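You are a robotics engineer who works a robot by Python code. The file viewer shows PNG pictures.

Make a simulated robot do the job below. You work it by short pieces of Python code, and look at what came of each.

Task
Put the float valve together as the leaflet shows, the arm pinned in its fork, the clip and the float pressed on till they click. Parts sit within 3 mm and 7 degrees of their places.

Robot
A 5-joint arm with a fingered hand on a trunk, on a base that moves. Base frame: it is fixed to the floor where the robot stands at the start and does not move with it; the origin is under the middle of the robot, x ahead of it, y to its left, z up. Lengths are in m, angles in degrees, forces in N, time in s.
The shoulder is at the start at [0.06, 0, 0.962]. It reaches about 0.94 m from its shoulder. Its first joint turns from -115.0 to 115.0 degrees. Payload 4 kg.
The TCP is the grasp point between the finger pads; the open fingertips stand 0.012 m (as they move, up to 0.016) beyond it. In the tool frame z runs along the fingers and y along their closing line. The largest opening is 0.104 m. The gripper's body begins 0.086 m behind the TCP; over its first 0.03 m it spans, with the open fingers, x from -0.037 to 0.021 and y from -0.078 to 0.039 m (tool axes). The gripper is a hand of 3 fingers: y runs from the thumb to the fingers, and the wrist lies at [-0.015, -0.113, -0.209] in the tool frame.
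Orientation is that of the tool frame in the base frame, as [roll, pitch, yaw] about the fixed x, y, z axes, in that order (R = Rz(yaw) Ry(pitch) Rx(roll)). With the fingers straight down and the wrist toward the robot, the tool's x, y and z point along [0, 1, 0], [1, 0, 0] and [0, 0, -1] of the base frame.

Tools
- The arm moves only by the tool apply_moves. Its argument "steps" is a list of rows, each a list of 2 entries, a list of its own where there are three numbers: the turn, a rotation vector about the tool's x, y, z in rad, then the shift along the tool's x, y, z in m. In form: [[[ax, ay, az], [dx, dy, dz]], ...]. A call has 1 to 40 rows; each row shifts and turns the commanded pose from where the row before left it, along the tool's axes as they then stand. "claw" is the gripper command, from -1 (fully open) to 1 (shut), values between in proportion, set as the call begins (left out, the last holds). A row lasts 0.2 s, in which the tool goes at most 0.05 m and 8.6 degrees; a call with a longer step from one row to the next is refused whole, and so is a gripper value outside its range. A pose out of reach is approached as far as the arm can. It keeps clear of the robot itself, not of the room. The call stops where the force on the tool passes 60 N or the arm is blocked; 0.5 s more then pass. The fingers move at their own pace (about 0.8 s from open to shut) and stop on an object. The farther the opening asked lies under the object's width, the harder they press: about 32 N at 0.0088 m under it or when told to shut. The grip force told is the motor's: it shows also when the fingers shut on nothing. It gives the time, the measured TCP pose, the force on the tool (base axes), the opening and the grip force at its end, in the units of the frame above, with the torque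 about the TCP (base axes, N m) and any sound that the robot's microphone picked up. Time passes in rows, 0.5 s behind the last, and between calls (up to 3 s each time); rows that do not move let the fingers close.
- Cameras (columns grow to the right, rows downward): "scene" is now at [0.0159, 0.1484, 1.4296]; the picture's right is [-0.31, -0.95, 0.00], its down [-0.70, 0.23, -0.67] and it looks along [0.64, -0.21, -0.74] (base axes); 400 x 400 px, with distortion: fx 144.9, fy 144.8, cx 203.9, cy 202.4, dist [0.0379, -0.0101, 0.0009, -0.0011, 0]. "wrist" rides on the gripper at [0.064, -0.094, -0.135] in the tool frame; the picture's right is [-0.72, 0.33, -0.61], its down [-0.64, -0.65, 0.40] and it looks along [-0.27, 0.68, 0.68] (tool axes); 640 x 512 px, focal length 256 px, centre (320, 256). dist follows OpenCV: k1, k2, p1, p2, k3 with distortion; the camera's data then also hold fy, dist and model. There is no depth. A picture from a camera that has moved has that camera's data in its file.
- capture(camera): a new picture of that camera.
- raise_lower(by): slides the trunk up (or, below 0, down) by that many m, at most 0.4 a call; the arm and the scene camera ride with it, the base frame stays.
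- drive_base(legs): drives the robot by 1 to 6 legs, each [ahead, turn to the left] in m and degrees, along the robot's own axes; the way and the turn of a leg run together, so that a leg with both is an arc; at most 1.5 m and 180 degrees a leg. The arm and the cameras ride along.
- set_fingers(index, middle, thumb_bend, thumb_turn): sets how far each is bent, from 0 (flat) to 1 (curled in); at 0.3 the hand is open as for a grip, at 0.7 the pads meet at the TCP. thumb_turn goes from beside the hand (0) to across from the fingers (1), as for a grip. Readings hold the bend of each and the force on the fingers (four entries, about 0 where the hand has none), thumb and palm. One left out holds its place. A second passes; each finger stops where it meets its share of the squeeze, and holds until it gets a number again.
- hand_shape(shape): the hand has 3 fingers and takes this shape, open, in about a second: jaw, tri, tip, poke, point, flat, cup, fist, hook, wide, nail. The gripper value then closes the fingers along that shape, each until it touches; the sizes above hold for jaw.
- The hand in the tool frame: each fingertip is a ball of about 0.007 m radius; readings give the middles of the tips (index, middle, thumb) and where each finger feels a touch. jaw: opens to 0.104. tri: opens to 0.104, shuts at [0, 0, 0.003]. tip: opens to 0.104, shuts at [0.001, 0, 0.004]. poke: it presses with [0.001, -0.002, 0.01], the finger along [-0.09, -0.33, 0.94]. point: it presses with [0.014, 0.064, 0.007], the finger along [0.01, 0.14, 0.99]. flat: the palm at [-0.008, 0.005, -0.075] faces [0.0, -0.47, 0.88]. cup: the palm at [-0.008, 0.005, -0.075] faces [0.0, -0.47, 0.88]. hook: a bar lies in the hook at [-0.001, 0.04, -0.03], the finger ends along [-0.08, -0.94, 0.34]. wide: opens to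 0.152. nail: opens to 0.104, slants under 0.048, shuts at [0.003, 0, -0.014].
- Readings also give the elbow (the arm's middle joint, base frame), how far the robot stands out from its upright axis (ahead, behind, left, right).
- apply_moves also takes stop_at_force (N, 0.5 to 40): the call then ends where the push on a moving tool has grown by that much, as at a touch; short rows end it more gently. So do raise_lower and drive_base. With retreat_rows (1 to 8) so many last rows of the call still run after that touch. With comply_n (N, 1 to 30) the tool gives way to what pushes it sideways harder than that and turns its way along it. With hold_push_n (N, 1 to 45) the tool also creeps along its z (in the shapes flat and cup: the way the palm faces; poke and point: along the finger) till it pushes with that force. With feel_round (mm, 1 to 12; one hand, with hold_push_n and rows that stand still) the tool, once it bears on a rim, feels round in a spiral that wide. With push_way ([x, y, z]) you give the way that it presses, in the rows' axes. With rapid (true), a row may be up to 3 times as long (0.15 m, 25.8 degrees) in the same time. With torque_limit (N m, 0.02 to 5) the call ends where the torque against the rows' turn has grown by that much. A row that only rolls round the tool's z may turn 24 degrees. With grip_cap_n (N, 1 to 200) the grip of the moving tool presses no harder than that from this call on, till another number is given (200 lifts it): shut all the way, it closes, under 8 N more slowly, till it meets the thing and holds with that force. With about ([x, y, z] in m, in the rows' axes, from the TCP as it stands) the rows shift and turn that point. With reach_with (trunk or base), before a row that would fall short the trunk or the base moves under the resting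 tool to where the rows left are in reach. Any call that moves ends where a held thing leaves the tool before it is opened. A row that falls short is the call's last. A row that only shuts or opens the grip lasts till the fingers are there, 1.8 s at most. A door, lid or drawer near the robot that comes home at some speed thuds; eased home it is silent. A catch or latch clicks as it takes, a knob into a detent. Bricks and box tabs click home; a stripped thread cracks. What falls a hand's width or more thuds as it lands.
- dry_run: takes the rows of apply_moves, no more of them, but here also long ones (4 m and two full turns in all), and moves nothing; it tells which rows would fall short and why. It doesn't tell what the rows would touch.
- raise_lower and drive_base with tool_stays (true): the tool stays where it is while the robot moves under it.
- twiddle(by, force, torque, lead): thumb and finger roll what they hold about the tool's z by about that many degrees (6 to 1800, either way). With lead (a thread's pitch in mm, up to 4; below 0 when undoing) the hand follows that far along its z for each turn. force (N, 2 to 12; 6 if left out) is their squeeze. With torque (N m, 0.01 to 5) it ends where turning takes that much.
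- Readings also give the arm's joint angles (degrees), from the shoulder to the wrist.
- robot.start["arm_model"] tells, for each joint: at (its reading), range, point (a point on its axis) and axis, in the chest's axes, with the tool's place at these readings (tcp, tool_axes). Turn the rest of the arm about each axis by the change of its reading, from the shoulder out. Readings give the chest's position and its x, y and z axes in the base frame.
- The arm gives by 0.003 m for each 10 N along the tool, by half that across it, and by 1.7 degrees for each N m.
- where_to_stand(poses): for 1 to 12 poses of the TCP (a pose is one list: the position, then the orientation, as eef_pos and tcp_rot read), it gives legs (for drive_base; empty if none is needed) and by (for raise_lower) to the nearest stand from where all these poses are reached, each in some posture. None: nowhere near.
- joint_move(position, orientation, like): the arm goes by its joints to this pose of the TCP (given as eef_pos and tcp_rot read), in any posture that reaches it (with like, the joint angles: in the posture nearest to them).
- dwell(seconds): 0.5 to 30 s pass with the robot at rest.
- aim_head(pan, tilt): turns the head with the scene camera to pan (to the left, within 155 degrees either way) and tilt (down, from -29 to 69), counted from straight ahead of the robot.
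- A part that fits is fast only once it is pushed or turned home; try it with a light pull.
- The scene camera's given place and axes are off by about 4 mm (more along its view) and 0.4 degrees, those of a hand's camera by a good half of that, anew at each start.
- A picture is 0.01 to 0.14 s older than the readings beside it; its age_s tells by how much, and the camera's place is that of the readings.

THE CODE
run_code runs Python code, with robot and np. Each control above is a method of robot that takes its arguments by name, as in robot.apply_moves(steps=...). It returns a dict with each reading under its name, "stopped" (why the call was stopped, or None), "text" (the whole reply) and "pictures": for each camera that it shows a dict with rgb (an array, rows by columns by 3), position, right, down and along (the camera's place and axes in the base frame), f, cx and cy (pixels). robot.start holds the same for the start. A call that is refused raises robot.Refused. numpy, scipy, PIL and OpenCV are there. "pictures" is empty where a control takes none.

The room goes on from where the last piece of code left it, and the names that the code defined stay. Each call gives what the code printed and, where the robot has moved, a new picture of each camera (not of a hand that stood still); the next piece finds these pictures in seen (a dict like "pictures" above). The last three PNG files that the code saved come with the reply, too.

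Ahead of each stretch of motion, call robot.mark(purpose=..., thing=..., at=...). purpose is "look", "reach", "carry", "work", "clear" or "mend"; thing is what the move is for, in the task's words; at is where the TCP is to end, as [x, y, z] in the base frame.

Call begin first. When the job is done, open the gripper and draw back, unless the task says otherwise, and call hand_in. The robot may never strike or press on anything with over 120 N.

Request:
begin()

```text
The code runs in /workdir/runs/start0.
time: 0.0
eef_pos: [0.5597, 0.3731, 1.2026]
tcp_rot: [-180.0, -0.4, 124.7]
ft_force: [-0.7, -0.7, 0.5]
ft_torque: [0.0, 0.01, -0.03]
opening: 0.1038
grip_force: 0.0
shape: jaw
bend: [0.3, 0.3, 0.3, 0.97]
finger forces: [0.0, 0.0, 0.1, 0.1, 0.0, 0.0]
fingertips: [[0.0062, 0.0583, 0.0028], [-0.0108, 0.0592, 0.0044], [-0.0002, -0.0593, 0.0021]]
joint angles: [-35.3, 28.9, 0.0, 38.5, 0.0, 75.6, 0.7]
elbow: [0.2193, 0.1167, 1.2391]
trunk travel left (down, up): [-0.475, 0.515]
robot x, y, heading: [0.0017, 0.001, -0.0]
stands out: [0.634, 0.286, 0.422, 0.326]
chest position: [0.0003, 0.0002, 0.9625]
chest axes: [[1.0, 0.0, 0.0], [0.0, 1.0, -0.0002], [0.0, 0.0002, 1.0]]
head pan, tilt: [-18.1, 47.8]
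at 0 s; pictures: scene, wrist
```

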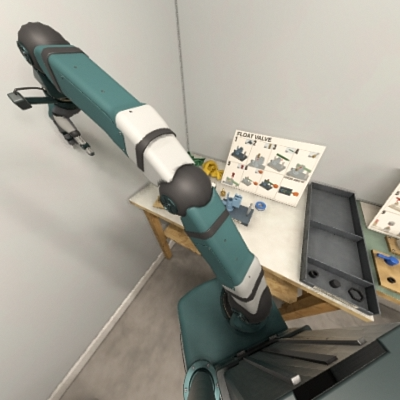

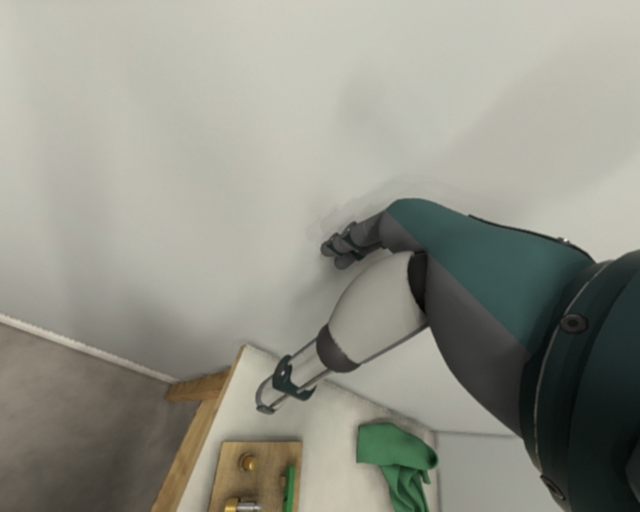

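```python
import numpy as np, cv2, json
from PIL import Image
s=robot.start
print(s.keys())
print(s['arm_model'])
for k,v in s['pictures'].items():
    print(k,{a:(b if a!='rgb' else b.shape) for a,b in v.items()})
im=s['pictures']['scene']['rgb']
Image.fromarray(im[110:330,130:400]).resize((1350,1100),Image.LANCZOS).save('a.png')
print(s['text'])
```

```text
dict_keys(['stopped', 'text', 'time', 'eef_pos', 'tcp_rot', 'ft_force', 'ft_torque', 'opening', 'grip_force', 'shape', 'bend', 'finger forces', 'fingertips', 'joint angles', 'elbow', 'trunk travel left (down, up)', 'robot x, y, heading', 'stands out', 'chest position', 'chest axes', 'head pan, tilt', 'pictures', 'arm_model'])
{'at': [-35.27, 28.91, 0.0, 38.47, 0.0, 75.62, 0.72], 'range': [[-112.0, 112.0], [-18.0, 155.0], [0.0, 0.0], [2.0, 147.0], [0.0, 0.0], [-115.0, 115.0], [-172.0, 172.0]], 'point': [[0.06, -0.0001, -0.0999], [0.06, -0.0002, 0.0001], [0.1002, 0.0282, 0.0892], [0.2206, 0.1134, 0.2791], [0.2944, 0.1656, 0.3573], [0.4762, 0.2941, 0.45], [0.5105, 0.3184, 0.3941]], 'axis': [[0.0, 0.0002, -1.0], [-0.5774, 0.8165, 0.0001], [0.0, 0.0, 0.0], [-0.5774, 0.8165, 0.0001], [0.0, 0.0, 0.0], [-0.5774, 0.8165, 0.0001], [0.4914, 0.3476, -0.7986]], 'slides': [False, False, False, False, False, False, False], 'tcp': [0.56, 0.3724, 0.241], 'tool_axes': [[-0.5691, 0.8222, 0.0077], [0.8222, 0.5691, 0.0001], [-0.0043, 0.0064, -1.0]]}
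scene {'position': array([0.0159, 0.1484, 1.4296]), 'right': array([-3.104e-01, -9.506e-01,  2.000e-04]), 'down': array([-0.7041,  0.2298, -0.6718]), 'along': array([ 0.6386, -0.2087, -0.7407]), 'f': 144.9, 'cx': 203.9, 'cy': 202.4, 'fy': 144.8, 'dist': array([ 0.0379, -0.0101,  0.0009, -0.0011,  0.    ]), 'model': 'radial', 'age_s': 0.043, 'rgb': (400, 400, 3)}
wrist {'position': array([0.445 , 0.3714, 1.3385]), 'right': array([ 0.6792, -0.4104,  0.6084]), 'down': array([-0.174 , -0.8954, -0.4098]), 'along': array([ 0.713 ,  0.1724, -0.6797]), 'f': 255.9, 'cx': 320.0, 'cy': 256.0, 'age_s': 0.042, 'rgb': (512, 640, 3)}
time: 0.0
eef_pos: [0.5597, 0.3731, 1.2026]
tcp_rot: [-180.0, -0.4, 124.7]
ft_force: [-0.7, -0.7, 0.5]
ft_torque: [0.0, 0.01, -0.03]
opening: 0.1038
grip_force: 0.0
shape: jaw
bend: [0.3, 0.3, 0.3, 0.97]
finger forces: [0.0, 0.0, 0.1, 0.1, 0.0, 0.0]
fingertips: [[0.0062, 0.0583, 0.0028], [-0.0108, 0.0592, 0.0044], [-0.0002, -0.0593, 0.0021]]
joint angles: [-35.3, 28.9, 0.0, 38.5, 0.0, 75.6, 0.7]
elbow: [0.2193, 0.1167, 1.2391]
trunk travel left (down, up): [-0.475, 0.515]
robot x, y, heading: [0.0017, 0.001, -0.0]
stands out: [0.634, 0.286, 0.422, 0.326]
chest position: [0.0003, 0.0002, 0.9625]
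chest axes: [[1.0, 0.0, 0.0], [0.0, 1.0, -0.0002], [0.0, 0.0002, 1.0]]
head pan, tilt: [-18.1, 47.8]
at 0 s; pictures: a.png
```

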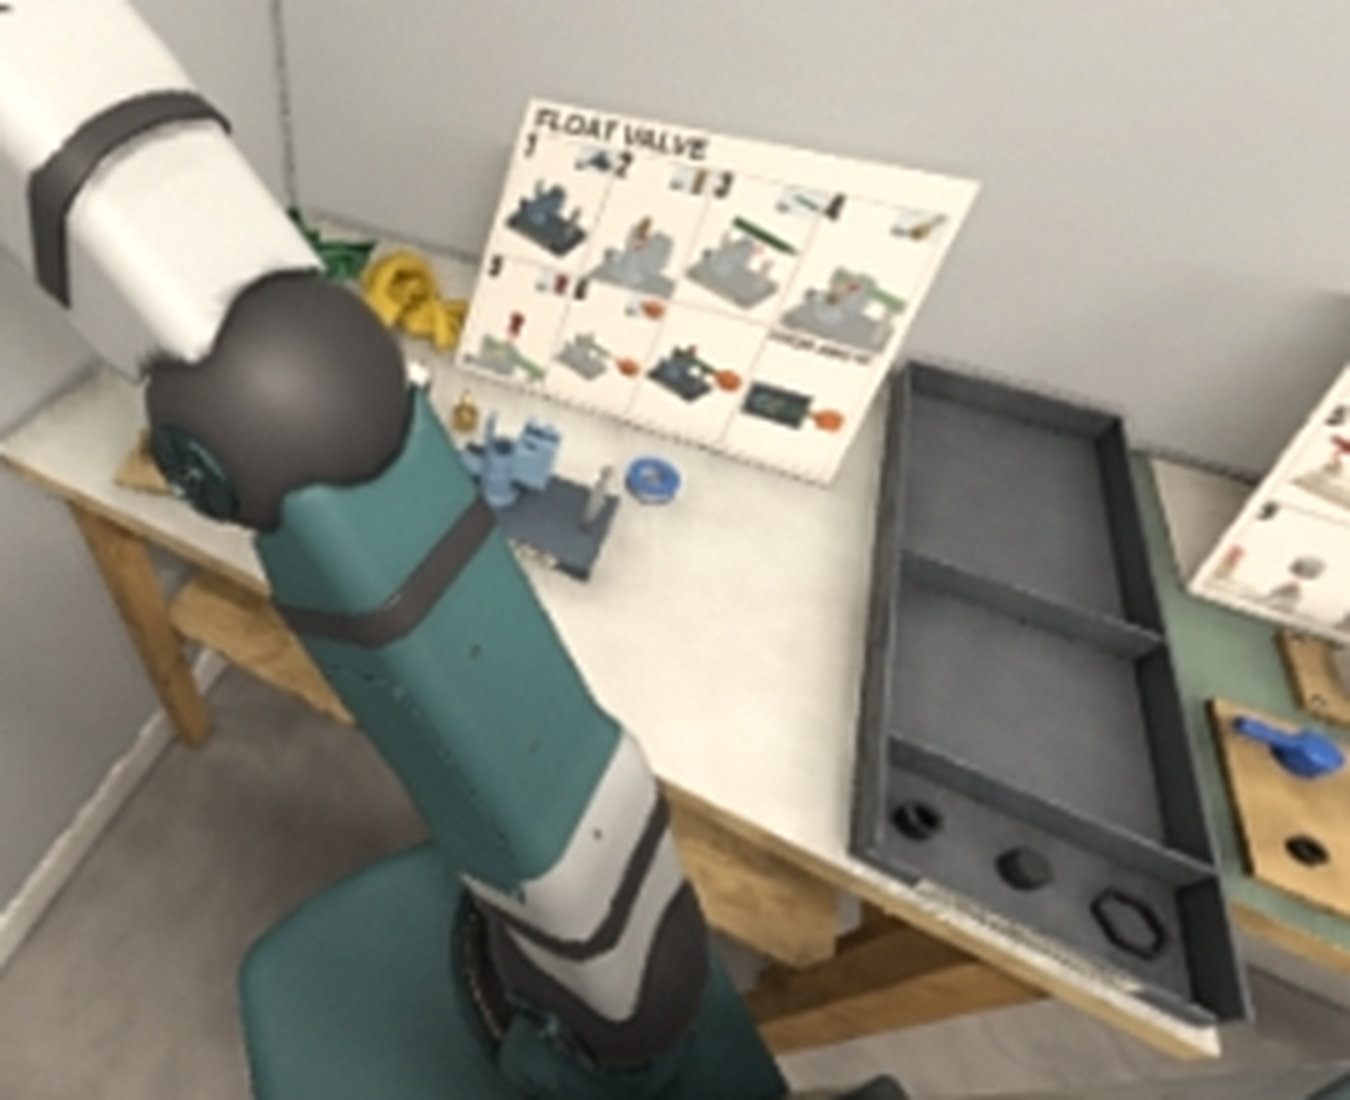

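```python
from scipy.spatial.transform import Rotation as Rot
from scipy.optimize import least_squares
np.set_printoptions(precision=4,suppress=True,linewidth=150)
def ray(c,uv):
    uv=np.array(uv,float)
    if 'dist' in c:
        K=np.array([[c['f'],0,c['cx']],[0,c['fy'],c['cy']],[0,0,1]])
        xy=cv2.undistortPointsIter(uv.reshape(1,1,2),K,np.array(c['dist']),None,None,(3,100,1e-9)).ravel()
    else: xy=np.array([(uv[0]-c['cx'])/c['f'],(uv[1]-c['cy'])/c['f']])
    d=xy[0]*np.array(c['right'])+xy[1]*np.array(c['down'])+np.array(c['along'])
    return np.array(c['position']),d/np.linalg.norm(d)
def proj(c,P):
    P=np.atleast_2d(P)-c['position']
    X=np.stack([P@c['right'],P@c['down'],P@c['along']],1)
    if 'dist' in c:
        K=np.array([[c['f'],0,c['cx']],[0,c['fy'],c['cy']],[0,0,1]])
        return cv2.projectPoints(X,np.zeros(3),np.zeros(3),K,np.array(c['dist']))[0].reshape(-1,2)
    return np.stack([c['cx']+c['f']*X[:,0]/X[:,2],c['cy']+c['f']*X[:,1]/X[:,2]],1)
def onz(c,uv,z):
    o,d=ray(c,uv); return o+d*(z-o[2])/d[2]
def tri(*obs):
    A=np.zeros((3,3));b=np.zeros(3)
    for c,uv in obs:
        o,d=ray(c,uv);M=np.eye(3)-np.outer(d,d);A+=M;b+=M@o
    P=np.linalg.solve(A,b)
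    return P,[np.round(proj(c,P)[0]-uv,1) for c,uv in obs]
S0=s['pictures']['scene'];W0=s['pictures']['wrist']
print(tri((S0,(129.5,200)),(W0,(245,346))))
AM=s['arm_model']
JI=[0,1,3,5,6]
def fk(q,chest=np.array([0.0003,0.0002,0.9625]),head=0.0):
    p=np.array(AM['tcp']);R=np.array(AM['tool_axes']).T
    pts=[np.array(AM['point'][i]) for i in JI]
    for k in range(4,-1,-1):
        i=JI[k];ax=np.array(AM['axis'][i]);ax/=np.linalg.norm(ax)
        Q=Rot.from_rotvec(ax*np.radians(q[k]-AM['at'][i])).as_matrix();o=np.array(AM['point'][i])
        p=o+Q@(p-o);R=Q@R
        for j in range(k+1,5): pts[j]=o+Q@(pts[j]-o)
    H=Rot.from_euler('z',head,degrees=True).as_matrix()
    return chest+H@p,H@R,[chest+H@x for x in pts]
q0=[s['joint angles'][i] for i in JI]
print(fk(q0))
def RR(rpy): return Rot.from_euler('xyz',rpy,degrees=True).as_matrix()
def EE(R): return Rot.from_matrix(R).as_euler('xyz',degrees=True)
print(RR(s['tcp_rot']))
R0=RR(s['tcp_rot']);print('roll axis in tool',R0.T@np.array(AM['axis'][6]))
for z in [0.7,0.75,0.8]:
    print(z,[onz(S0,uv,z) for uv in [(129.5,200),(373,320),(247,225),(222,182),(295,207),(260,206)]])
Image.fromarray(W0['rgb'][320:512,140:460]).resize((1280,768),Image.LANCZOS).save('a.png')
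```

```text
(array([0.6664, 0.363 , 0.8443]), [array([ 0.5, -0.4]), array([-1.3, -0.8])])
(array([0.5601, 0.3729, 1.2034]), array([[-0.5698,  0.8217, -0.0042],
       [ 0.8217,  0.5698,  0.0062],
       [ 0.0075,  0.0001, -1.    ]]), [array([0.0603, 0.0001, 0.8626]), array([0.0603, 0.    , 0.9626]), array([0.2208, 0.1137, 1.2416]), array([0.4764, 0.2945, 1.4124]), array([0.5106, 0.3188, 1.3565])])
[[-0.5693  0.8221 -0.004 ]
 [ 0.8221  0.5693  0.0057]
 [ 0.007  -0.     -1.    ]]
roll axis in tool [0.0005 0.6019 0.7986]
0.7 [array([0.8239, 0.4188, 0.7   ]), array([-0.136 , -0.4868,  0.7   ]), array([ 0.3933, -0.2443,  0.7   ]), array([ 0.8052, -0.2578,  0.7   ]), array([ 0.4219, -0.6111,  0.7   ]), array([ 0.4992, -0.4004,  0.7   ])]
0.75 [array([0.7685, 0.4002, 0.75  ]), array([-0.1256, -0.4433,  0.75  ]), array([ 0.3675, -0.2174,  0.75  ]), array([ 0.7511, -0.23  ,  0.75  ]), array([ 0.3941, -0.559 ,  0.75  ]), array([ 0.4661, -0.3628,  0.75  ])]
0.8 [array([0.7131, 0.3817, 0.8   ]), array([-0.1152, -0.3998,  0.8   ]), array([ 0.3416, -0.1905,  0.8   ]), array([ 0.6971, -0.2022,  0.8   ]), array([ 0.3663, -0.507 ,  0.8   ]), array([ 0.433 , -0.3252,  0.8   ])]
at 0 s; pictures: a.png
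```

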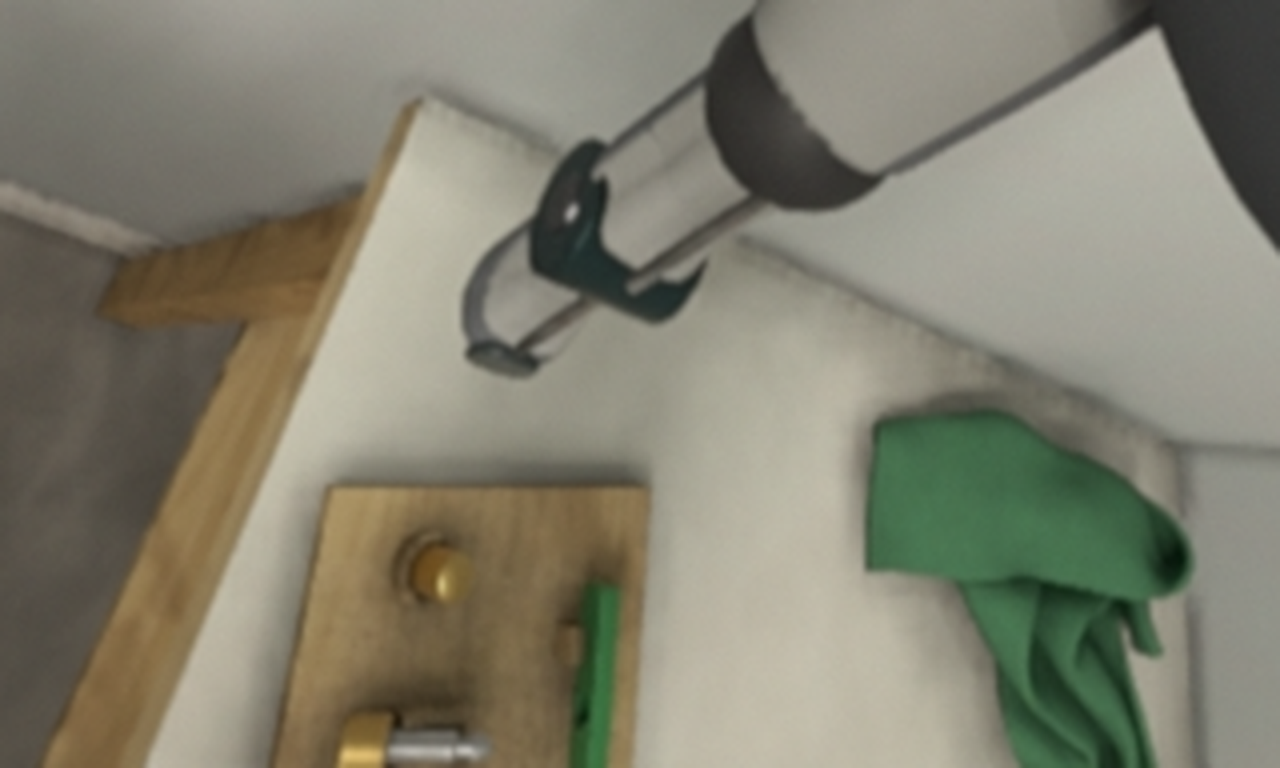

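```python
ZT=0.844
A=onz(S0,(129.5,200),ZT);B=onz(S0,(373,320),ZT)
U=(B-A)/np.linalg.norm(B-A);V=np.cross([0,0,1],U);print(U,V)
T=np.array([U,V,[0,0,1]])
for n,uv in dict(cornerL=(129.5,200),cornerR=(373,320),plateFR=(247,225),plateBR=(254,210),lBL=(222,182),lBR=(295,207),ring=(260,206),brass=(223,193),trayFL=(300,280),trayBL=(311,184),boardFL=(153,206)).items():
    P=onz(S0,uv,ZT);print(n,P,T@P)
for uv in [(222,442),(302,442),(248,463),(240,506),(290,470)]:
    P=onz(W0,uv,ZT+.01);print(uv,P,T@P)
# camera in the tool frame
p0=np.array(s['eef_pos'])
CP=R0.T@(W0['position']-p0);CR=R0.T@np.array([W0['right'],W0['down'],W0['along']]).T
print(CP,CR)
def wcam(p,R):
    M=R@CR
    return dict(position=p+R@CP,right=M[:,0],down=M[:,1],along=M[:,2],f=255.9,cx=320.,cy=256.)
BL=onz(S0,(222,182),ZT);BR=onz(S0,(295,207),ZT)
for uv,b in [((236,130),BL),((326,146),BR)]:
    o,d=ray(S0,uv);t=((b-o)@U)/(d@U);print(T@(o+t*d),o+t*d)
```

```text
[-0.7274 -0.6862  0.    ] [ 0.6862 -0.7274  0.    ]
cornerL [0.6644 0.3654 0.844 ] [-0.734   0.1901  0.844 ]
cornerR [-0.1061 -0.3615  0.844 ] [0.3252 0.1901 0.844 ]
plateFR [ 0.3189 -0.1668  0.844 ] [-0.1175  0.3401  0.844 ]
plateBR [ 0.3895 -0.2474  0.844 ] [-0.1136  0.4473  0.844 ]
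lBL [ 0.6494 -0.1777  0.844 ] [-0.3505  0.5749  0.844 ]
lBR [ 0.3418 -0.4612  0.844 ] [0.0679 0.57   0.844 ]
ring [ 0.4038 -0.2921  0.844 ] [-0.0933  0.4896  0.844 ]
brass [ 0.5564 -0.1447  0.844 ] [-0.3054  0.4871  0.844 ]
trayFL [ 0.0521 -0.2302  0.844 ] [0.12   0.2032 0.844 ]
trayBL [ 0.463  -0.6813  0.844 ] [0.1308 0.8133 0.844 ]
boardFL [0.5801 0.2481 0.844 ] [-0.5923  0.2176  0.844 ]
(222, 442) [0.5756 0.2428 0.854 ] [-0.5853  0.2184  0.854 ]
(302, 442) [0.7008 0.1579 0.854 ] [-0.6181  0.366   0.854 ]
(248, 463) [0.6012 0.1926 0.854 ] [-0.5694  0.2725  0.854 ]
(240, 506) [0.5711 0.1524 0.854 ] [-0.52   0.281  0.854]
(290, 470) [0.6611 0.1374 0.854 ] [-0.5752  0.3538  0.854 ]
[ 0.0648 -0.0953 -0.1355] [[-0.7198 -0.6399 -0.2689]
 [ 0.3248 -0.6528  0.6843]
 [-0.6134  0.4053  0.6778]]
[-0.3505  0.6968  1.1117] [ 0.7331 -0.2663  1.1117]
[0.0679 0.7365 1.1025] [ 0.4561 -0.5823  1.1025]
at 0 s; pictures: none, as the robot has not moved
```

```python
from scipy.optimize import minimize
HM=np.array([(320,248),(340,228),(385,210),(400,198),(440,200),(540,235),(600,258),(640,250),(640,512),(555,512),(520,435),(460,385),(428,325),(355,370),(330,375),(310,400),(270,415),(253,400),(260,380),(320,330),(335,300),(360,265),(335,268)],np.float32)
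def W(u,v,z): return T.T@np.array([u,v,z])
LP=np.array([W(-0.35+0.418*a,0.572+0.14*b,0.844+0.263*b) for a in np.linspace(0,1,7) for b in np.linspace(0,0.9,5)])
Ln=np.cross(W(1,0,0),W(0,0.14,0.263));Ln/=np.linalg.norm(Ln)
def cost(q,pr=False):
    p,R,pts=fk(q);c=wcam(p,R)
    X=(LP-c['position'])@c['along']
    if X.min()<0.03: return 1e3-X.min()*100
    uv=proj(c,LP)
    pen=0
    for x in uv:
        pen+=max(0,cv2.pointPolygonTest(HM,(float(x[0]),float(x[1])),True)+5)**2*0.01
        pen+=(max(0,8-x[0])**2+max(0,x[0]-632)**2+max(0,8-x[1])**2+max(0,x[1]-504)**2)*0.01
    du=np.linalg.norm(proj(c,LP+U*0.001)-uv,axis=1);dv=np.linalg.norm(proj(c,LP+W(0,0.14,0.263)/0.298*0.001)-uv,axis=1)
    res=np.minimum(du,dv)
    d=(p-LP[0])@Ln
    pen+=max(0,0.14-d)**2*1e4+max(0,1.03-p[2])**2*1e4
    for k,i in enumerate(JI):
        pen+=max(0,AM['range'][i][0]+5-q[k])**2+max(0,q[k]-AM['range'][i][1]+5)**2
    if pr: print(np.round(q,1),T@p,EE(R),T@c['position'],res.min(),res.mean(),pen)
    return pen-res.min()-res.mean()+1e-5*q[4]**2
rng=np.random.default_rng(0);out=[]
for t in range(25):
    x=np.array([rng.uniform(0,60),rng.uniform(0,40),rng.uniform(40,120),rng.uniform(0,90),rng.uniform(-60,60)])
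    r=minimize(cost,x,method='Nelder-Mead',options=dict(maxfev=700));out.append((r.fun,r.x))
out.sort(key=lambda a:a[0])
for f,x in out[:8]: cost(x,True)
```

```text
[ 35.6   3.1  79.4  46.4 -41.3] [-0.14    0.5959  1.206 ] [174.1074  30.8296  83.2661] [-0.1621  0.4357  1.2801] 0.7467501450739815 0.852690732857651 0.001057861227722113
[ 35.5   8.1  72.6  54.  -33.8] [-0.1472  0.6013  1.1956] [176.9321  23.3395  79.7279] [-0.1759  0.453   1.2894] 0.7816522292689517 0.8021979880770944 0.005742384124826102
[ 37.4  12.8  61.   61.4 -40.1] [-0.1261  0.6173  1.2267] [179.7966  26.9362  83.3825] [-0.1556  0.4674  1.3178] 0.7789252364460869 0.798473904790593 0.00016730692709267028
[ 44.6  -4.8  91.5  43.4 -54. ] [-0.0432  0.5613  1.1844] [-177.8946   38.1734   86.9669] [-0.0799  0.4016  1.2535] 0.7441401840436375 0.7851058752400077 0.008053370860504937
[ 34.4   1.2  71.9  54.  -38.1] [-0.1488  0.5695  1.2679] [170.9255  29.4406  80.9543] [-0.1693  0.408   1.3394] 0.6591416264492256 0.7551092304741626 3.2979840096434615e-05
[38.  18.  51.2 68.7 -4.4] [-0.1448  0.6221  1.2354] [175.0392   2.9534  55.2855] [-0.1925  0.5031  1.3586] 0.5404764478959232 0.649369612930435 0.17810714972293737
[44.  -3.5 79.9 92.8 42.5] [-0.0966  0.4201  1.189 ] [-150.9768   -7.2589    4.0051] [-0.1414  0.4341  1.3605] 0.3332403716905247 0.6357289643106768 0.00017399288986911303
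[ 32.3  20.7  54.9 108.7  63.9] [-0.1977  0.4865  1.157 ] [-141.1243    3.8054   -6.0558] [-0.2387  0.551   1.3176] 0.2985471444986011 0.6799716959890145 9.656664562548132e-05
at 0 s; pictures: none, as the robot has not moved
```

```python
import pickle
last=s
LOG=[]
def st(r,pr=True):
    global last
    last=r;LOG.append({k:v for k,v in r.items() if k!='pictures'})
    if pr:
        print('t',r['time'],'stop',r['stopped'],'pos',r['eef_pos'],'uvz',T@np.array(r['eef_pos']),'rot',r['tcp_rot'],'F',r['ft_force'],'Tq',r['ft_torque'],'open',r['opening'],'grip',r['grip_force'],'q',[r['joint angles'][i] for i in JI],'chest',r['chest position'])
    return r
def cur(): return np.array(last['eef_pos']),RR(last['tcp_rot'])
def curq(): return np.array([last['joint angles'][i] for i in JI])
def chest():
    ax=np.array(last['chest axes']);return np.array(last['chest position']),np.degrees(np.arctan2(ax[0][1],ax[0][0]))
def FK(q): 
    c,h=chest();return fk(q,c,h)
def rows_from(poses,start=None):
    p,R=start if start is not None else cur();rows=[]
    for p2,R2 in poses:
        rows.append([Rot.from_matrix(R.T@R2).as_rotvec().tolist(),(R.T@(p2-p)).tolist()]);p,R=p2,R2
    return rows
def ease(n):
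    t=np.linspace(0,1,n+1)[1:]
    return 0.5*t+0.5*(0.5-0.5*np.cos(np.pi*t))
def qpath(qa,qb,dm=0.04,da=7):
    for n in range(1,80):
        ps=[FK(qa+(qb-qa)*t)[:2] for t in ease(n)]
        rw=rows_from(ps,FK(qa)[:2])
        if max(np.linalg.norm(r[1]) for r in rw)<=dm and max(np.degrees(np.linalg.norm(r[0])) for r in rw)<=da: return ps
qL=np.array([35.5,8.1,72.6,54.,-33.8])
for qm in [np.array([-10,10,75,58,-15.]),np.array([-5,5,85,52,-15.])]:
    p,R,_=FK(qm);c=wcam(p,R)
    print(T@p,T@c['position'],proj(c,[W(-.6,.22,ZT),W(-.6,.37,ZT),W(-.35,.22,ZT),W(-.35,.37,ZT),W(-.17,.39,ZT)]))
```

```text
[-0.5123  0.3429  1.1476] [-0.4565  0.2296  1.2729] [[ 93.7244 253.2017]
 [203.1435 290.3407]
 [-61.4593 508.2502]
 [137.3554 486.0935]
 [ 73.5754 747.7995]]
[-0.468   0.3698  1.1259] [-0.4207  0.2507  1.2493] [[ 67.4688 215.6948]
 [191.3771 256.3235]
 [-77.6395 476.0234]
 [139.3525 448.2275]
 [ 98.1246 690.7576]]
at 0 s; pictures: none, as the robot has not moved
```

```python
qm=np.array([-2,5,84,52,-18.])
ps=qpath(curq(),qm)
rw=rows_from(ps)
print(len(rw),robot.dry_run(steps=rw)['text'])
robot.mark(purpose='look',thing='parts and leaflet',at=ps[-1][0].tolist())
r=st(robot.apply_moves(steps=rw))
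print(ps[-1][0],EE(ps[-1][1]),r['pictures'].keys())
```

```text
12 every row is in reach
fingertips at the last pose, as now bent (base frame): [[0.653, 0.043, 1.131], [0.659, 0.027, 1.133], [0.543, 0.005, 1.131]]
t 2.9 stop None pos [0.5981, 0.024, 1.1342] uvz [-0.4515  0.393   1.1342] rot [179.5, 11.3, 106.5] F [-0.9, -0.9, 0.4] Tq [0.03, 0.02, 0.0] open 0.1038 grip 0.0 q [-2.1, 5.0, 84.0, 52.1, -18.1] chest [0.0003, 0.0001, 0.9625]
[0.599  0.0223 1.134 ] [179.394   11.2037 106.1659] dict_keys([])
at 3 s; pictures: scene, wrist
```

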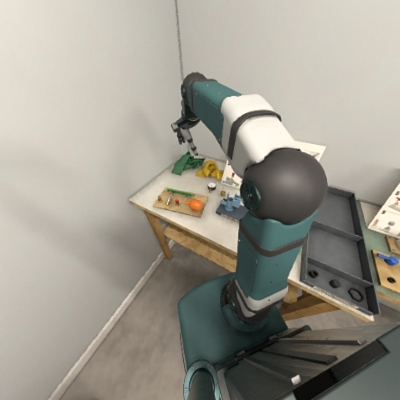

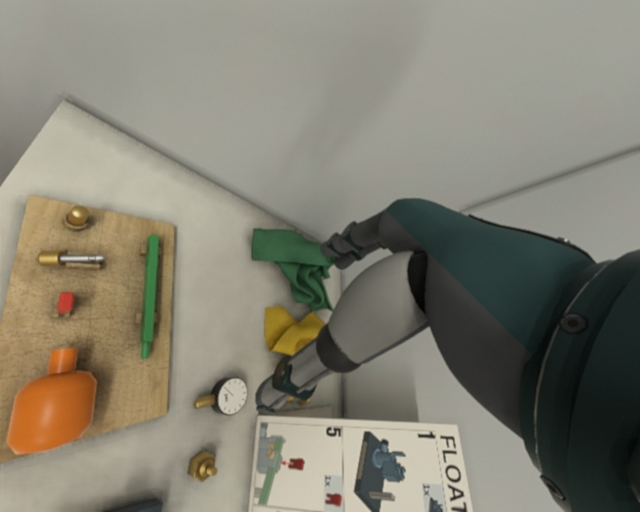

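```python
S1=seen['scene'];W1=seen['wrist']
def crop(c,box,k=4,name='a.png',rot=0):
    x0,y0,x1,y1=box
    im=Image.fromarray(c['rgb'][y0:y1,x0:x1]).resize(((x1-x0)*k,(y1-y0)*k),Image.BICUBIC)
    if rot: im=im.rotate(rot,expand=True)
    im.save(name)
crop(W1,(0,180,250,490),4,'a.png')
crop(W1,(240,405,490,512),5,'b.png',90)
ps=qpath(curq(),qL)
rw=rows_from(ps)
print(len(rw),robot.dry_run(steps=rw)['text'])
robot.mark(purpose='look',thing='leaflet',at=ps[-1][0].tolist())
r=st(robot.apply_moves(steps=rw))
print(ps[-1][0],EE(ps[-1][1]))
```

```text
13 every row is in reach
fingertips at the last pose, as now bent (base frame): [[0.577, -0.344, 1.192], [0.575, -0.36, 1.198], [0.46, -0.33, 1.189]]
t 6.0 stop None pos [0.5199, -0.3388, 1.1921] uvz [-0.1457  0.6032  1.1921] rot [177.2, 23.2, 79.5] F [-0.5, 0.4, -1.2] Tq [0.03, 0.02, 0.02] open 0.1038 grip 0.0 q [35.6, 8.4, 72.5, 54.0, -33.6] chest [0.0003, -0.0, 0.9625]
[ 0.5198 -0.3365  1.1951] [176.9803  23.281   79.7115]
at 6 s; pictures: scene, wrist, a.png, b.png
```

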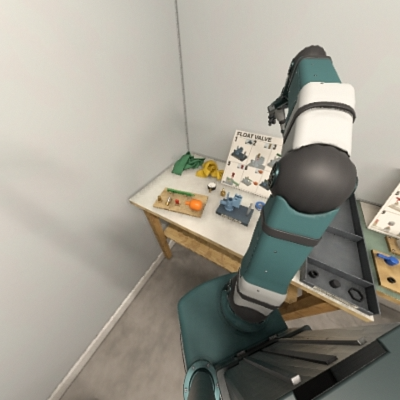

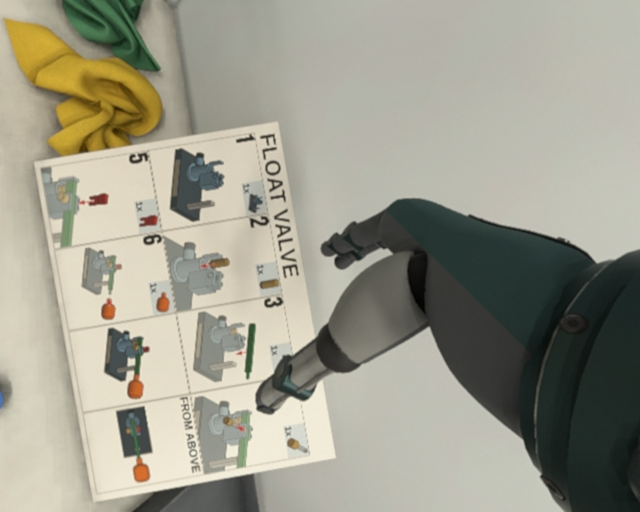

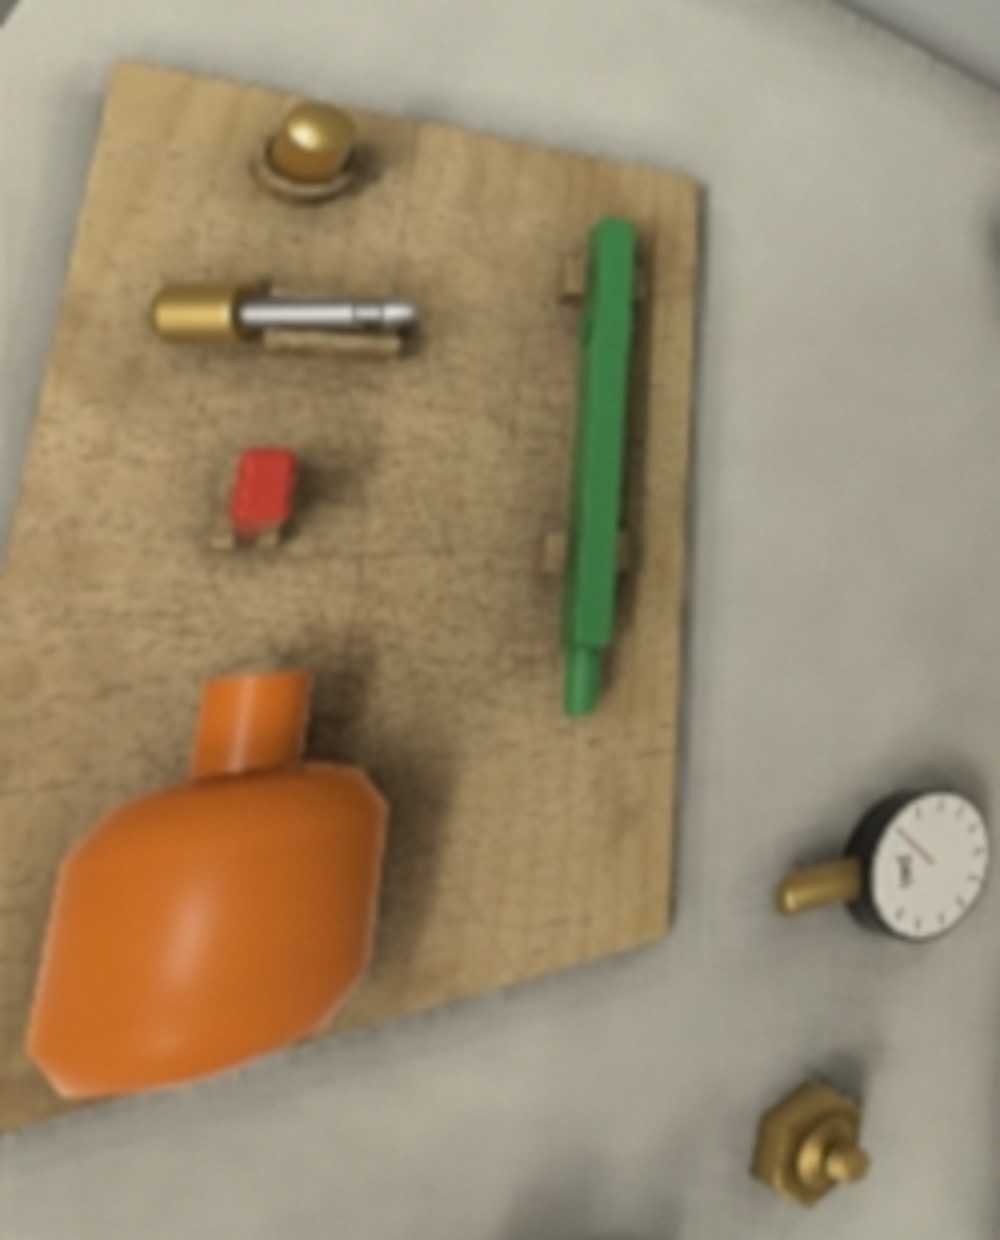

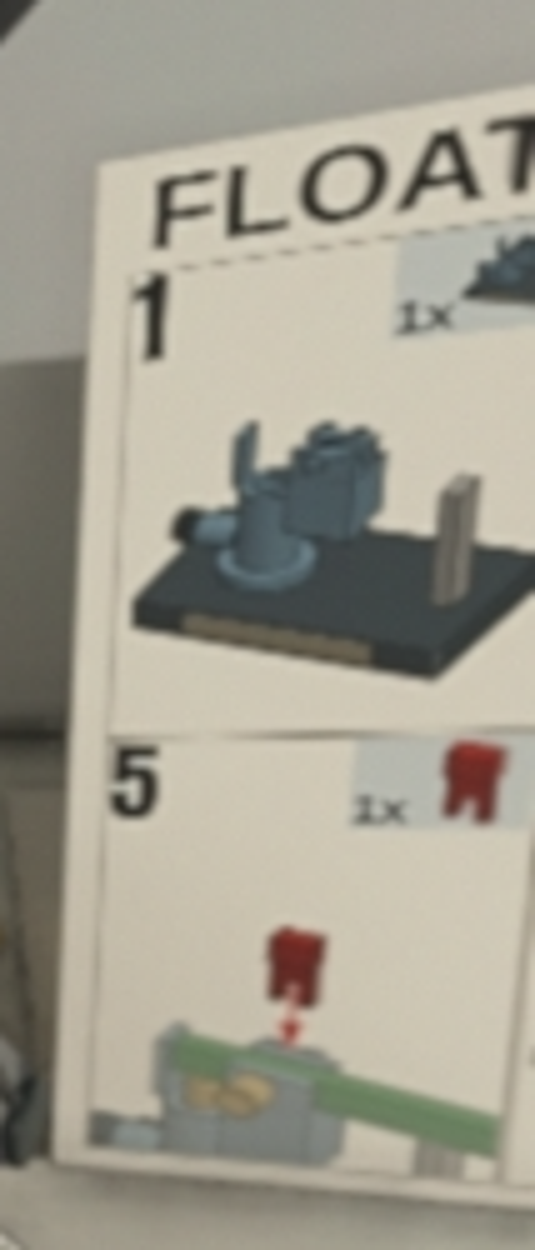

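```python
def cap(cam='wrist',n=4):
    cs=[robot.capture(camera=cam)['pictures'][cam] for i in range(n)]
    c=dict(cs[-1]);c['rgb']=np.clip(np.mean([x['rgb'].astype(float) for x in cs],0)+.5,0,255).astype(np.uint8);return c
W2=cap(n=6);S2=cap('scene',6)
src=np.float32([(278,121),(336,458),(94,500),(35,162)]);dst=np.float32([(0,0),(2100,0),(2100,1485),(0,1485)])
H=cv2.getPerspectiveTransform(src,dst)
im=cv2.warpPerspective(W2['rgb'],H,(2100,1485),flags=cv2.INTER_LANCZOS4)
im=cv2.addWeighted(im,1.8,cv2.GaussianBlur(im,(0,0),7),-0.8,0)
Image.fromarray(im[150:850,:]).save('a.png');Image.fromarray(im[800:,:]).save('b.png')
crop(S2,(140,170,270,235),10,'c.png')
```

```text
at 6 s; pictures: c.png
```

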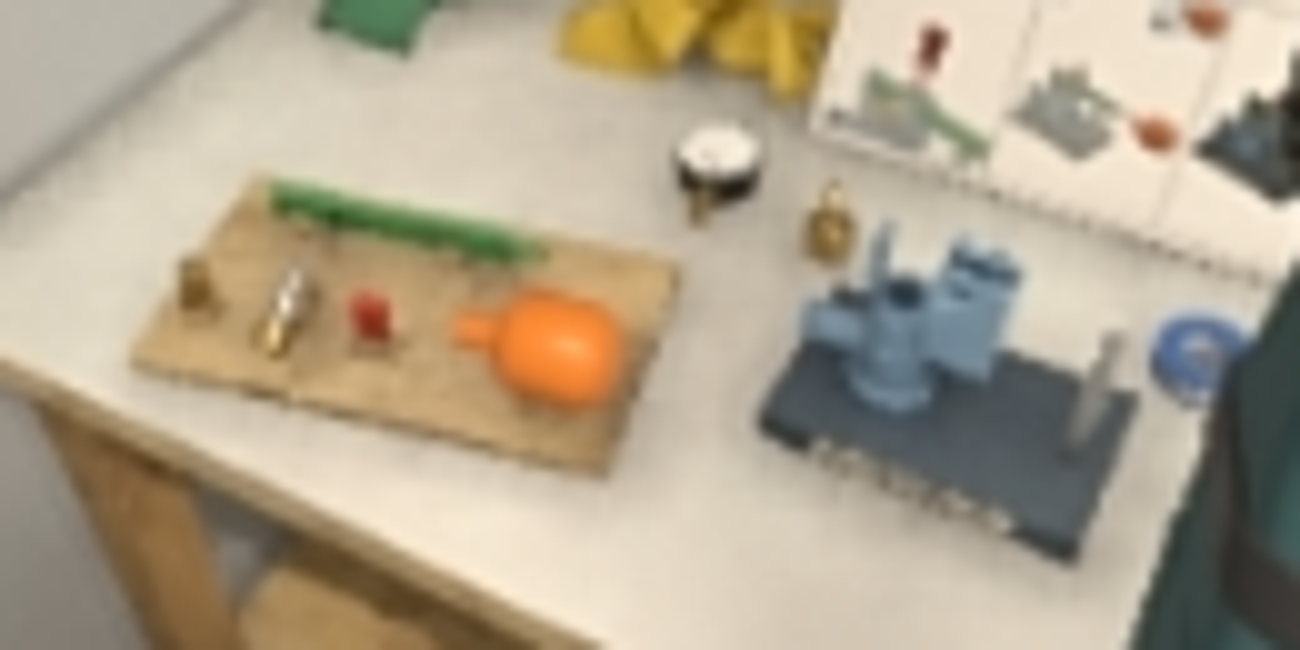

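View /workdir/runs/start0/a.png

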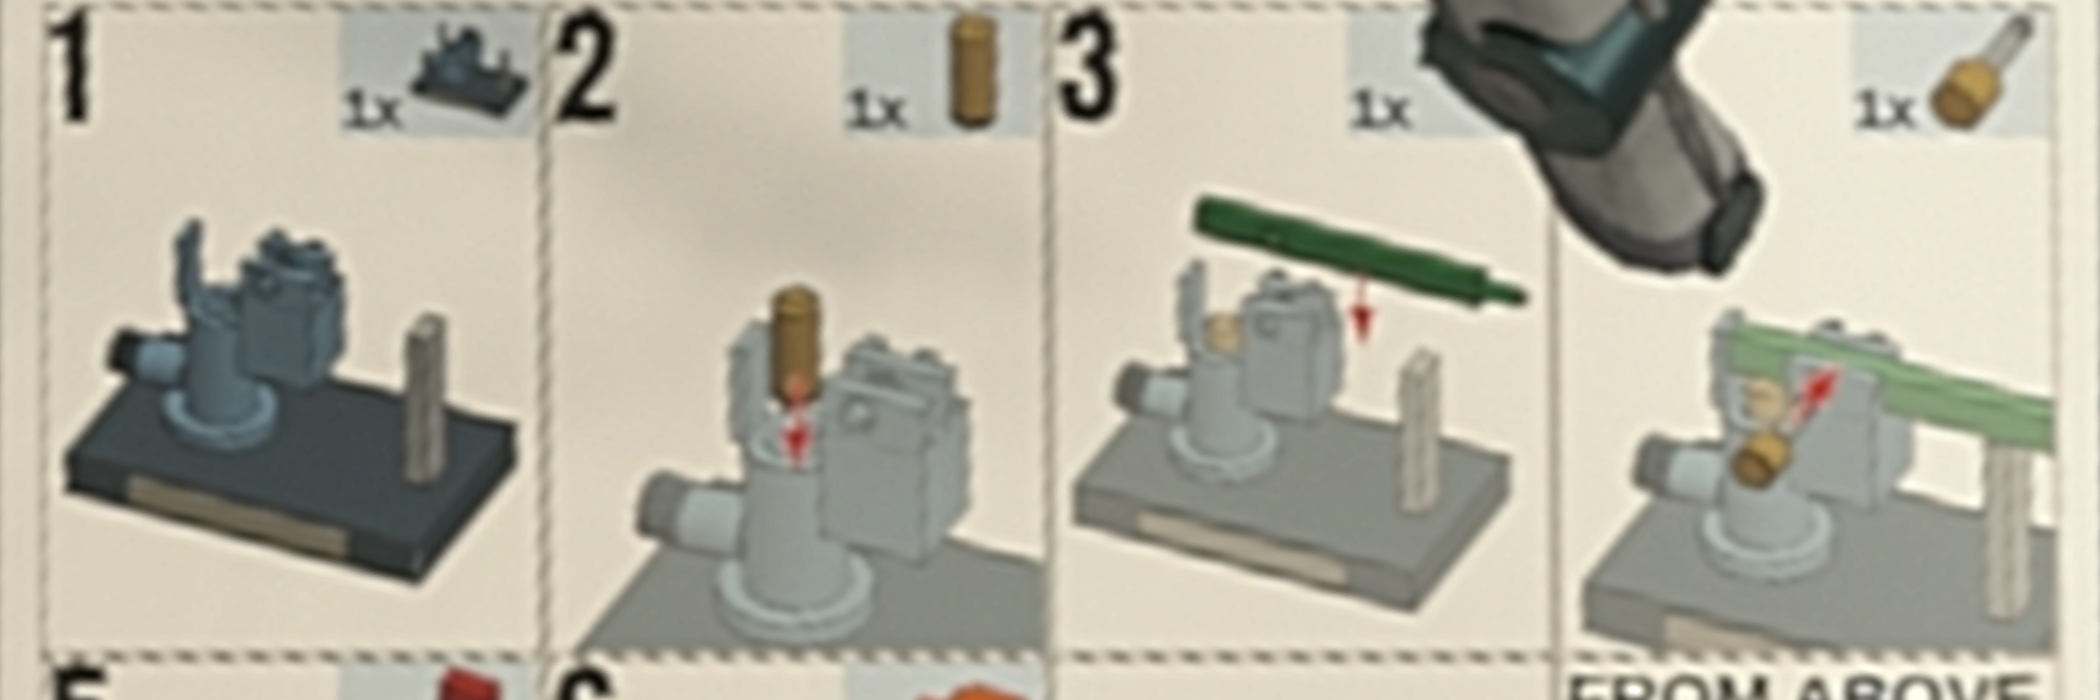

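View /workdir/runs/start0/b.png

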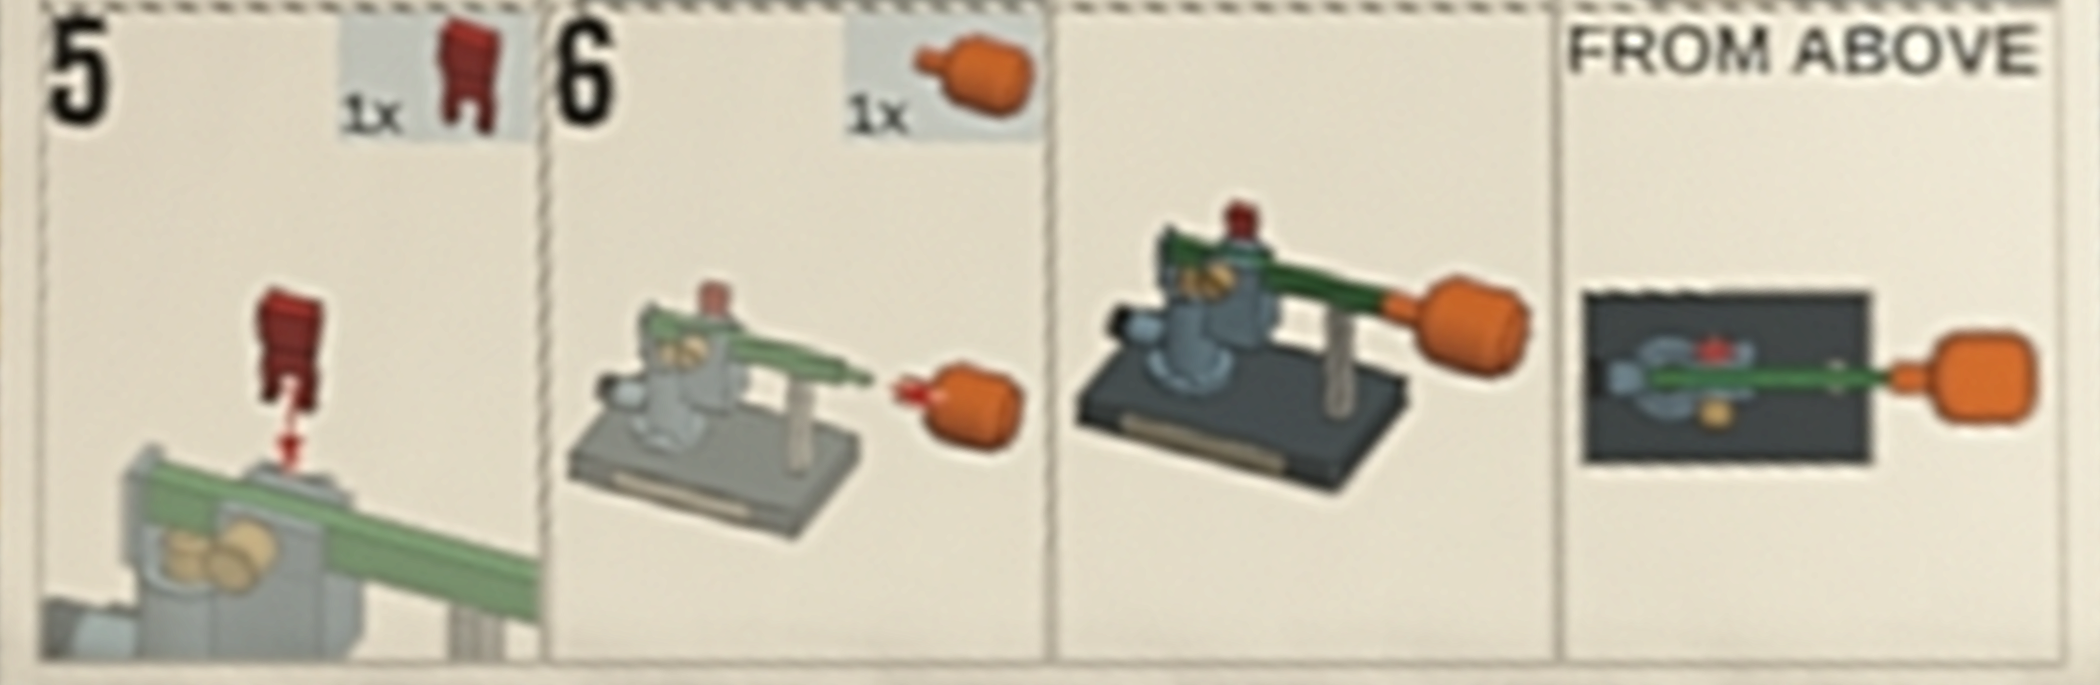

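```python
print(last['text'])
crop(S2,(130,190,400,400),5,'a.png')
```

```text
time: 6.0
eef_pos: [0.5199, -0.3388, 1.1921]
tcp_rot: [177.2, 23.2, 79.5]
ft_force: [-0.5, 0.4, -1.2]
ft_torque: [0.03, 0.02, 0.02]
opening: 0.1038
grip_force: 0.0
shape: jaw
bend: [0.3, 0.3, 0.3, 0.97]
finger forces: [0.1, 0.0, 0.1, 0.0, 0.1, 0.0]
fingertips: [[0.0062, 0.0583, 0.0028], [-0.0108, 0.0592, 0.0044], [-0.0002, -0.0593, 0.0021]]
joint angles: [35.6, 8.4, 0.0, 72.5, 0.0, 54.0, -33.6]
elbow: [0.1301, -0.0504, 1.2917]
joints allow a turn about the tool's z of: [0.0, 0.0]
trunk travel left (down, up): [-0.475, 0.515]
robot x, y, heading: [0.0017, 0.001, -0.0]
stands out: [0.595, 0.286, 0.326, 0.37]
chest position: [0.0003, -0.0, 0.9625]
chest axes: [[1.0, 0.0, 0.0], [0.0, 1.0, 0.0], [0.0, 0.0, 1.0]]
head pan, tilt: [-18.1, 47.8]
at 6 s; pictures: a.png
```

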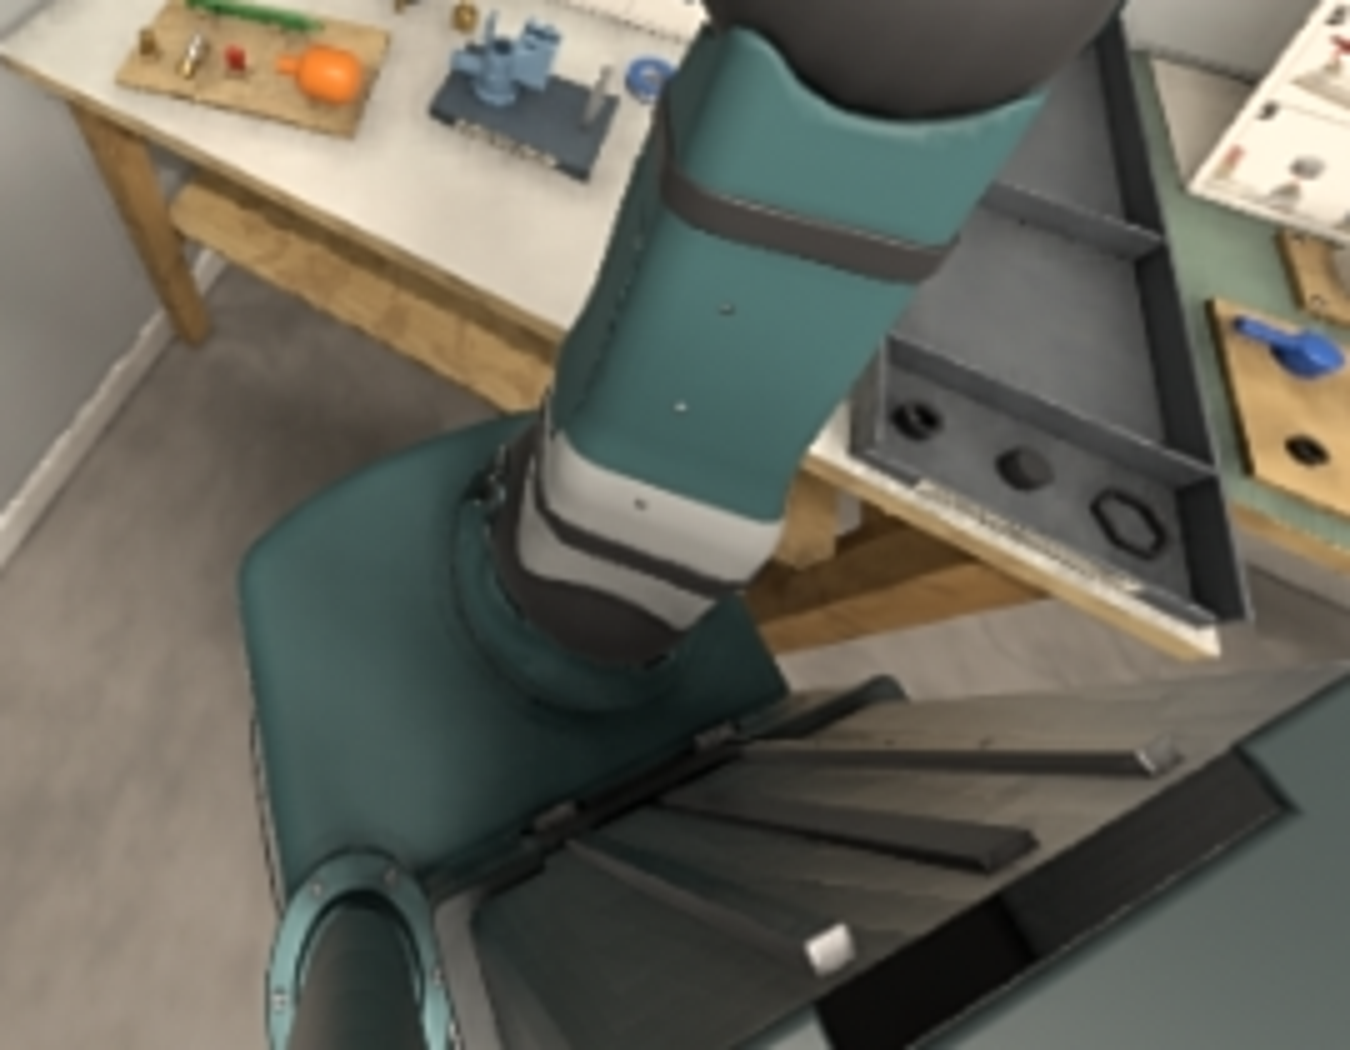

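```python
def px(x,y,box=(130,190),k=5): return (box[0]+x/k-0.5+0.5/k,box[1]+y/k-0.5+0.5/k)
for z in [0.25,0.3,0.35]:
    print(z,[onz(S2,px(*a),z)[:2] for a in [(240,570),(330,485),(520,415),(285,890),(745,600),(790,690)]])
print('left leg foot',[T@onz(S2,px(*a),0) for a in [(192,347),(213,330)]])
def onv(c,uv,v):
    o,d=ray(c,uv);return T@(o+d*(v-o@V)/(d@V))
def onu(c,uv,u):
    o,d=ray(c,uv);return T@(o+d*(u-o@U)/(d@U))
for v in [0.22,0.25]:
    print(v,'right leg',[onv(S2,px(*a),v) for a in [(1045,597),(780,655),(985,565),(750,590),(885,515)]],'rail',[onv(S2,px(*a),v) for a in [(172,215),(500,410),(800,570)]])
print('wall',[T@onz(S2,uv,0) for uv in [(55,398),(160,262)]])
def Rdown(yaw_t):
    # tool straight down, its y at table-frame azimuth yaw_t
    y=W(np.cos(np.radians(yaw_t)),np.sin(np.radians(yaw_t)),0);z=np.array([0,0,-1.]);return np.array([np.cross(y,z),y,z]).T
print(robot.where_to_stand(poses=[list(W(-0.5,0.37,0.88))+list(EE(Rdown(102)))]))
print(robot.where_to_stand(poses=[list(W(-0.17,0.39,0.94))+list(EE(Rdown(90)))]))
```

```text
0.25 [array([0.2228, 0.2641]), array([0.2798, 0.1239]), array([ 0.2797, -0.1753]), array([-0.0656,  0.2704]), array([-0.0099, -0.3541]), array([-0.0993, -0.3494])]
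0.3 [array([0.214 , 0.2592]), array([0.2686, 0.1249]), array([ 0.2685, -0.1616]), array([-0.0622,  0.2652]), array([-0.0088, -0.3328]), array([-0.0944, -0.3283])]
0.35 [array([0.2052, 0.2543]), array([0.2574, 0.1259]), array([ 0.2573, -0.1479]), array([-0.0587,  0.26  ]), array([-0.0077, -0.3115]), array([-0.0895, -0.3073])]
left leg foot [array([-0.684 ,  0.2183,  0.    ]), array([-0.6684,  0.2645,  0.    ])]
0.22 right leg [array([0.2973, 0.22  , 0.7377]), array([0.3039, 0.22  , 0.2301]), array([0.2571, 0.22  , 0.74  ]), array([0.2086, 0.22  , 0.3963]), array([0.189 , 0.22  , 0.7382])] rail [array([-0.5907,  0.22  ,  0.5692]), array([-0.1125,  0.22  ,  0.5141]), array([0.2075, 0.22  , 0.532 ])]
0.25 right leg [array([0.3362, 0.25  , 0.6722]), array([0.3434, 0.25  , 0.1166]), array([0.2922, 0.25  , 0.6747]), array([0.239 , 0.25  , 0.2984]), array([0.2177, 0.25  , 0.6727])] rail [array([-0.6359,  0.25  ,  0.4877]), array([-0.1124,  0.25  ,  0.4274]), array([0.2378, 0.25  , 0.4471])]
wall [array([-0.7582, -0.7448,  0.    ]), array([-0.7336,  0.1594,  0.    ])]
{'stopped': None, 'text': 'legs: [[0.0, 78.7], [0.3824, 0.0], [0.0, -78.7]]\nby: 0.0', 'legs': [[0.0, 78.7], [0.3824, 0.0], [0.0, -78.7]], 'by': 0.0, 'pictures': {}}
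{'stopped': None, 'text': 'legs: [[0.0, -90.0], [-0.15, 0.0], [0.0, 90.0]]\nby: 0.0', 'legs': [[0.0, -90.0], [-0.15, 0.0], [0.0, 90.0]], 'by': 0.0, 'pictures': {}}
at 6 s; pictures: scene, wrist
```

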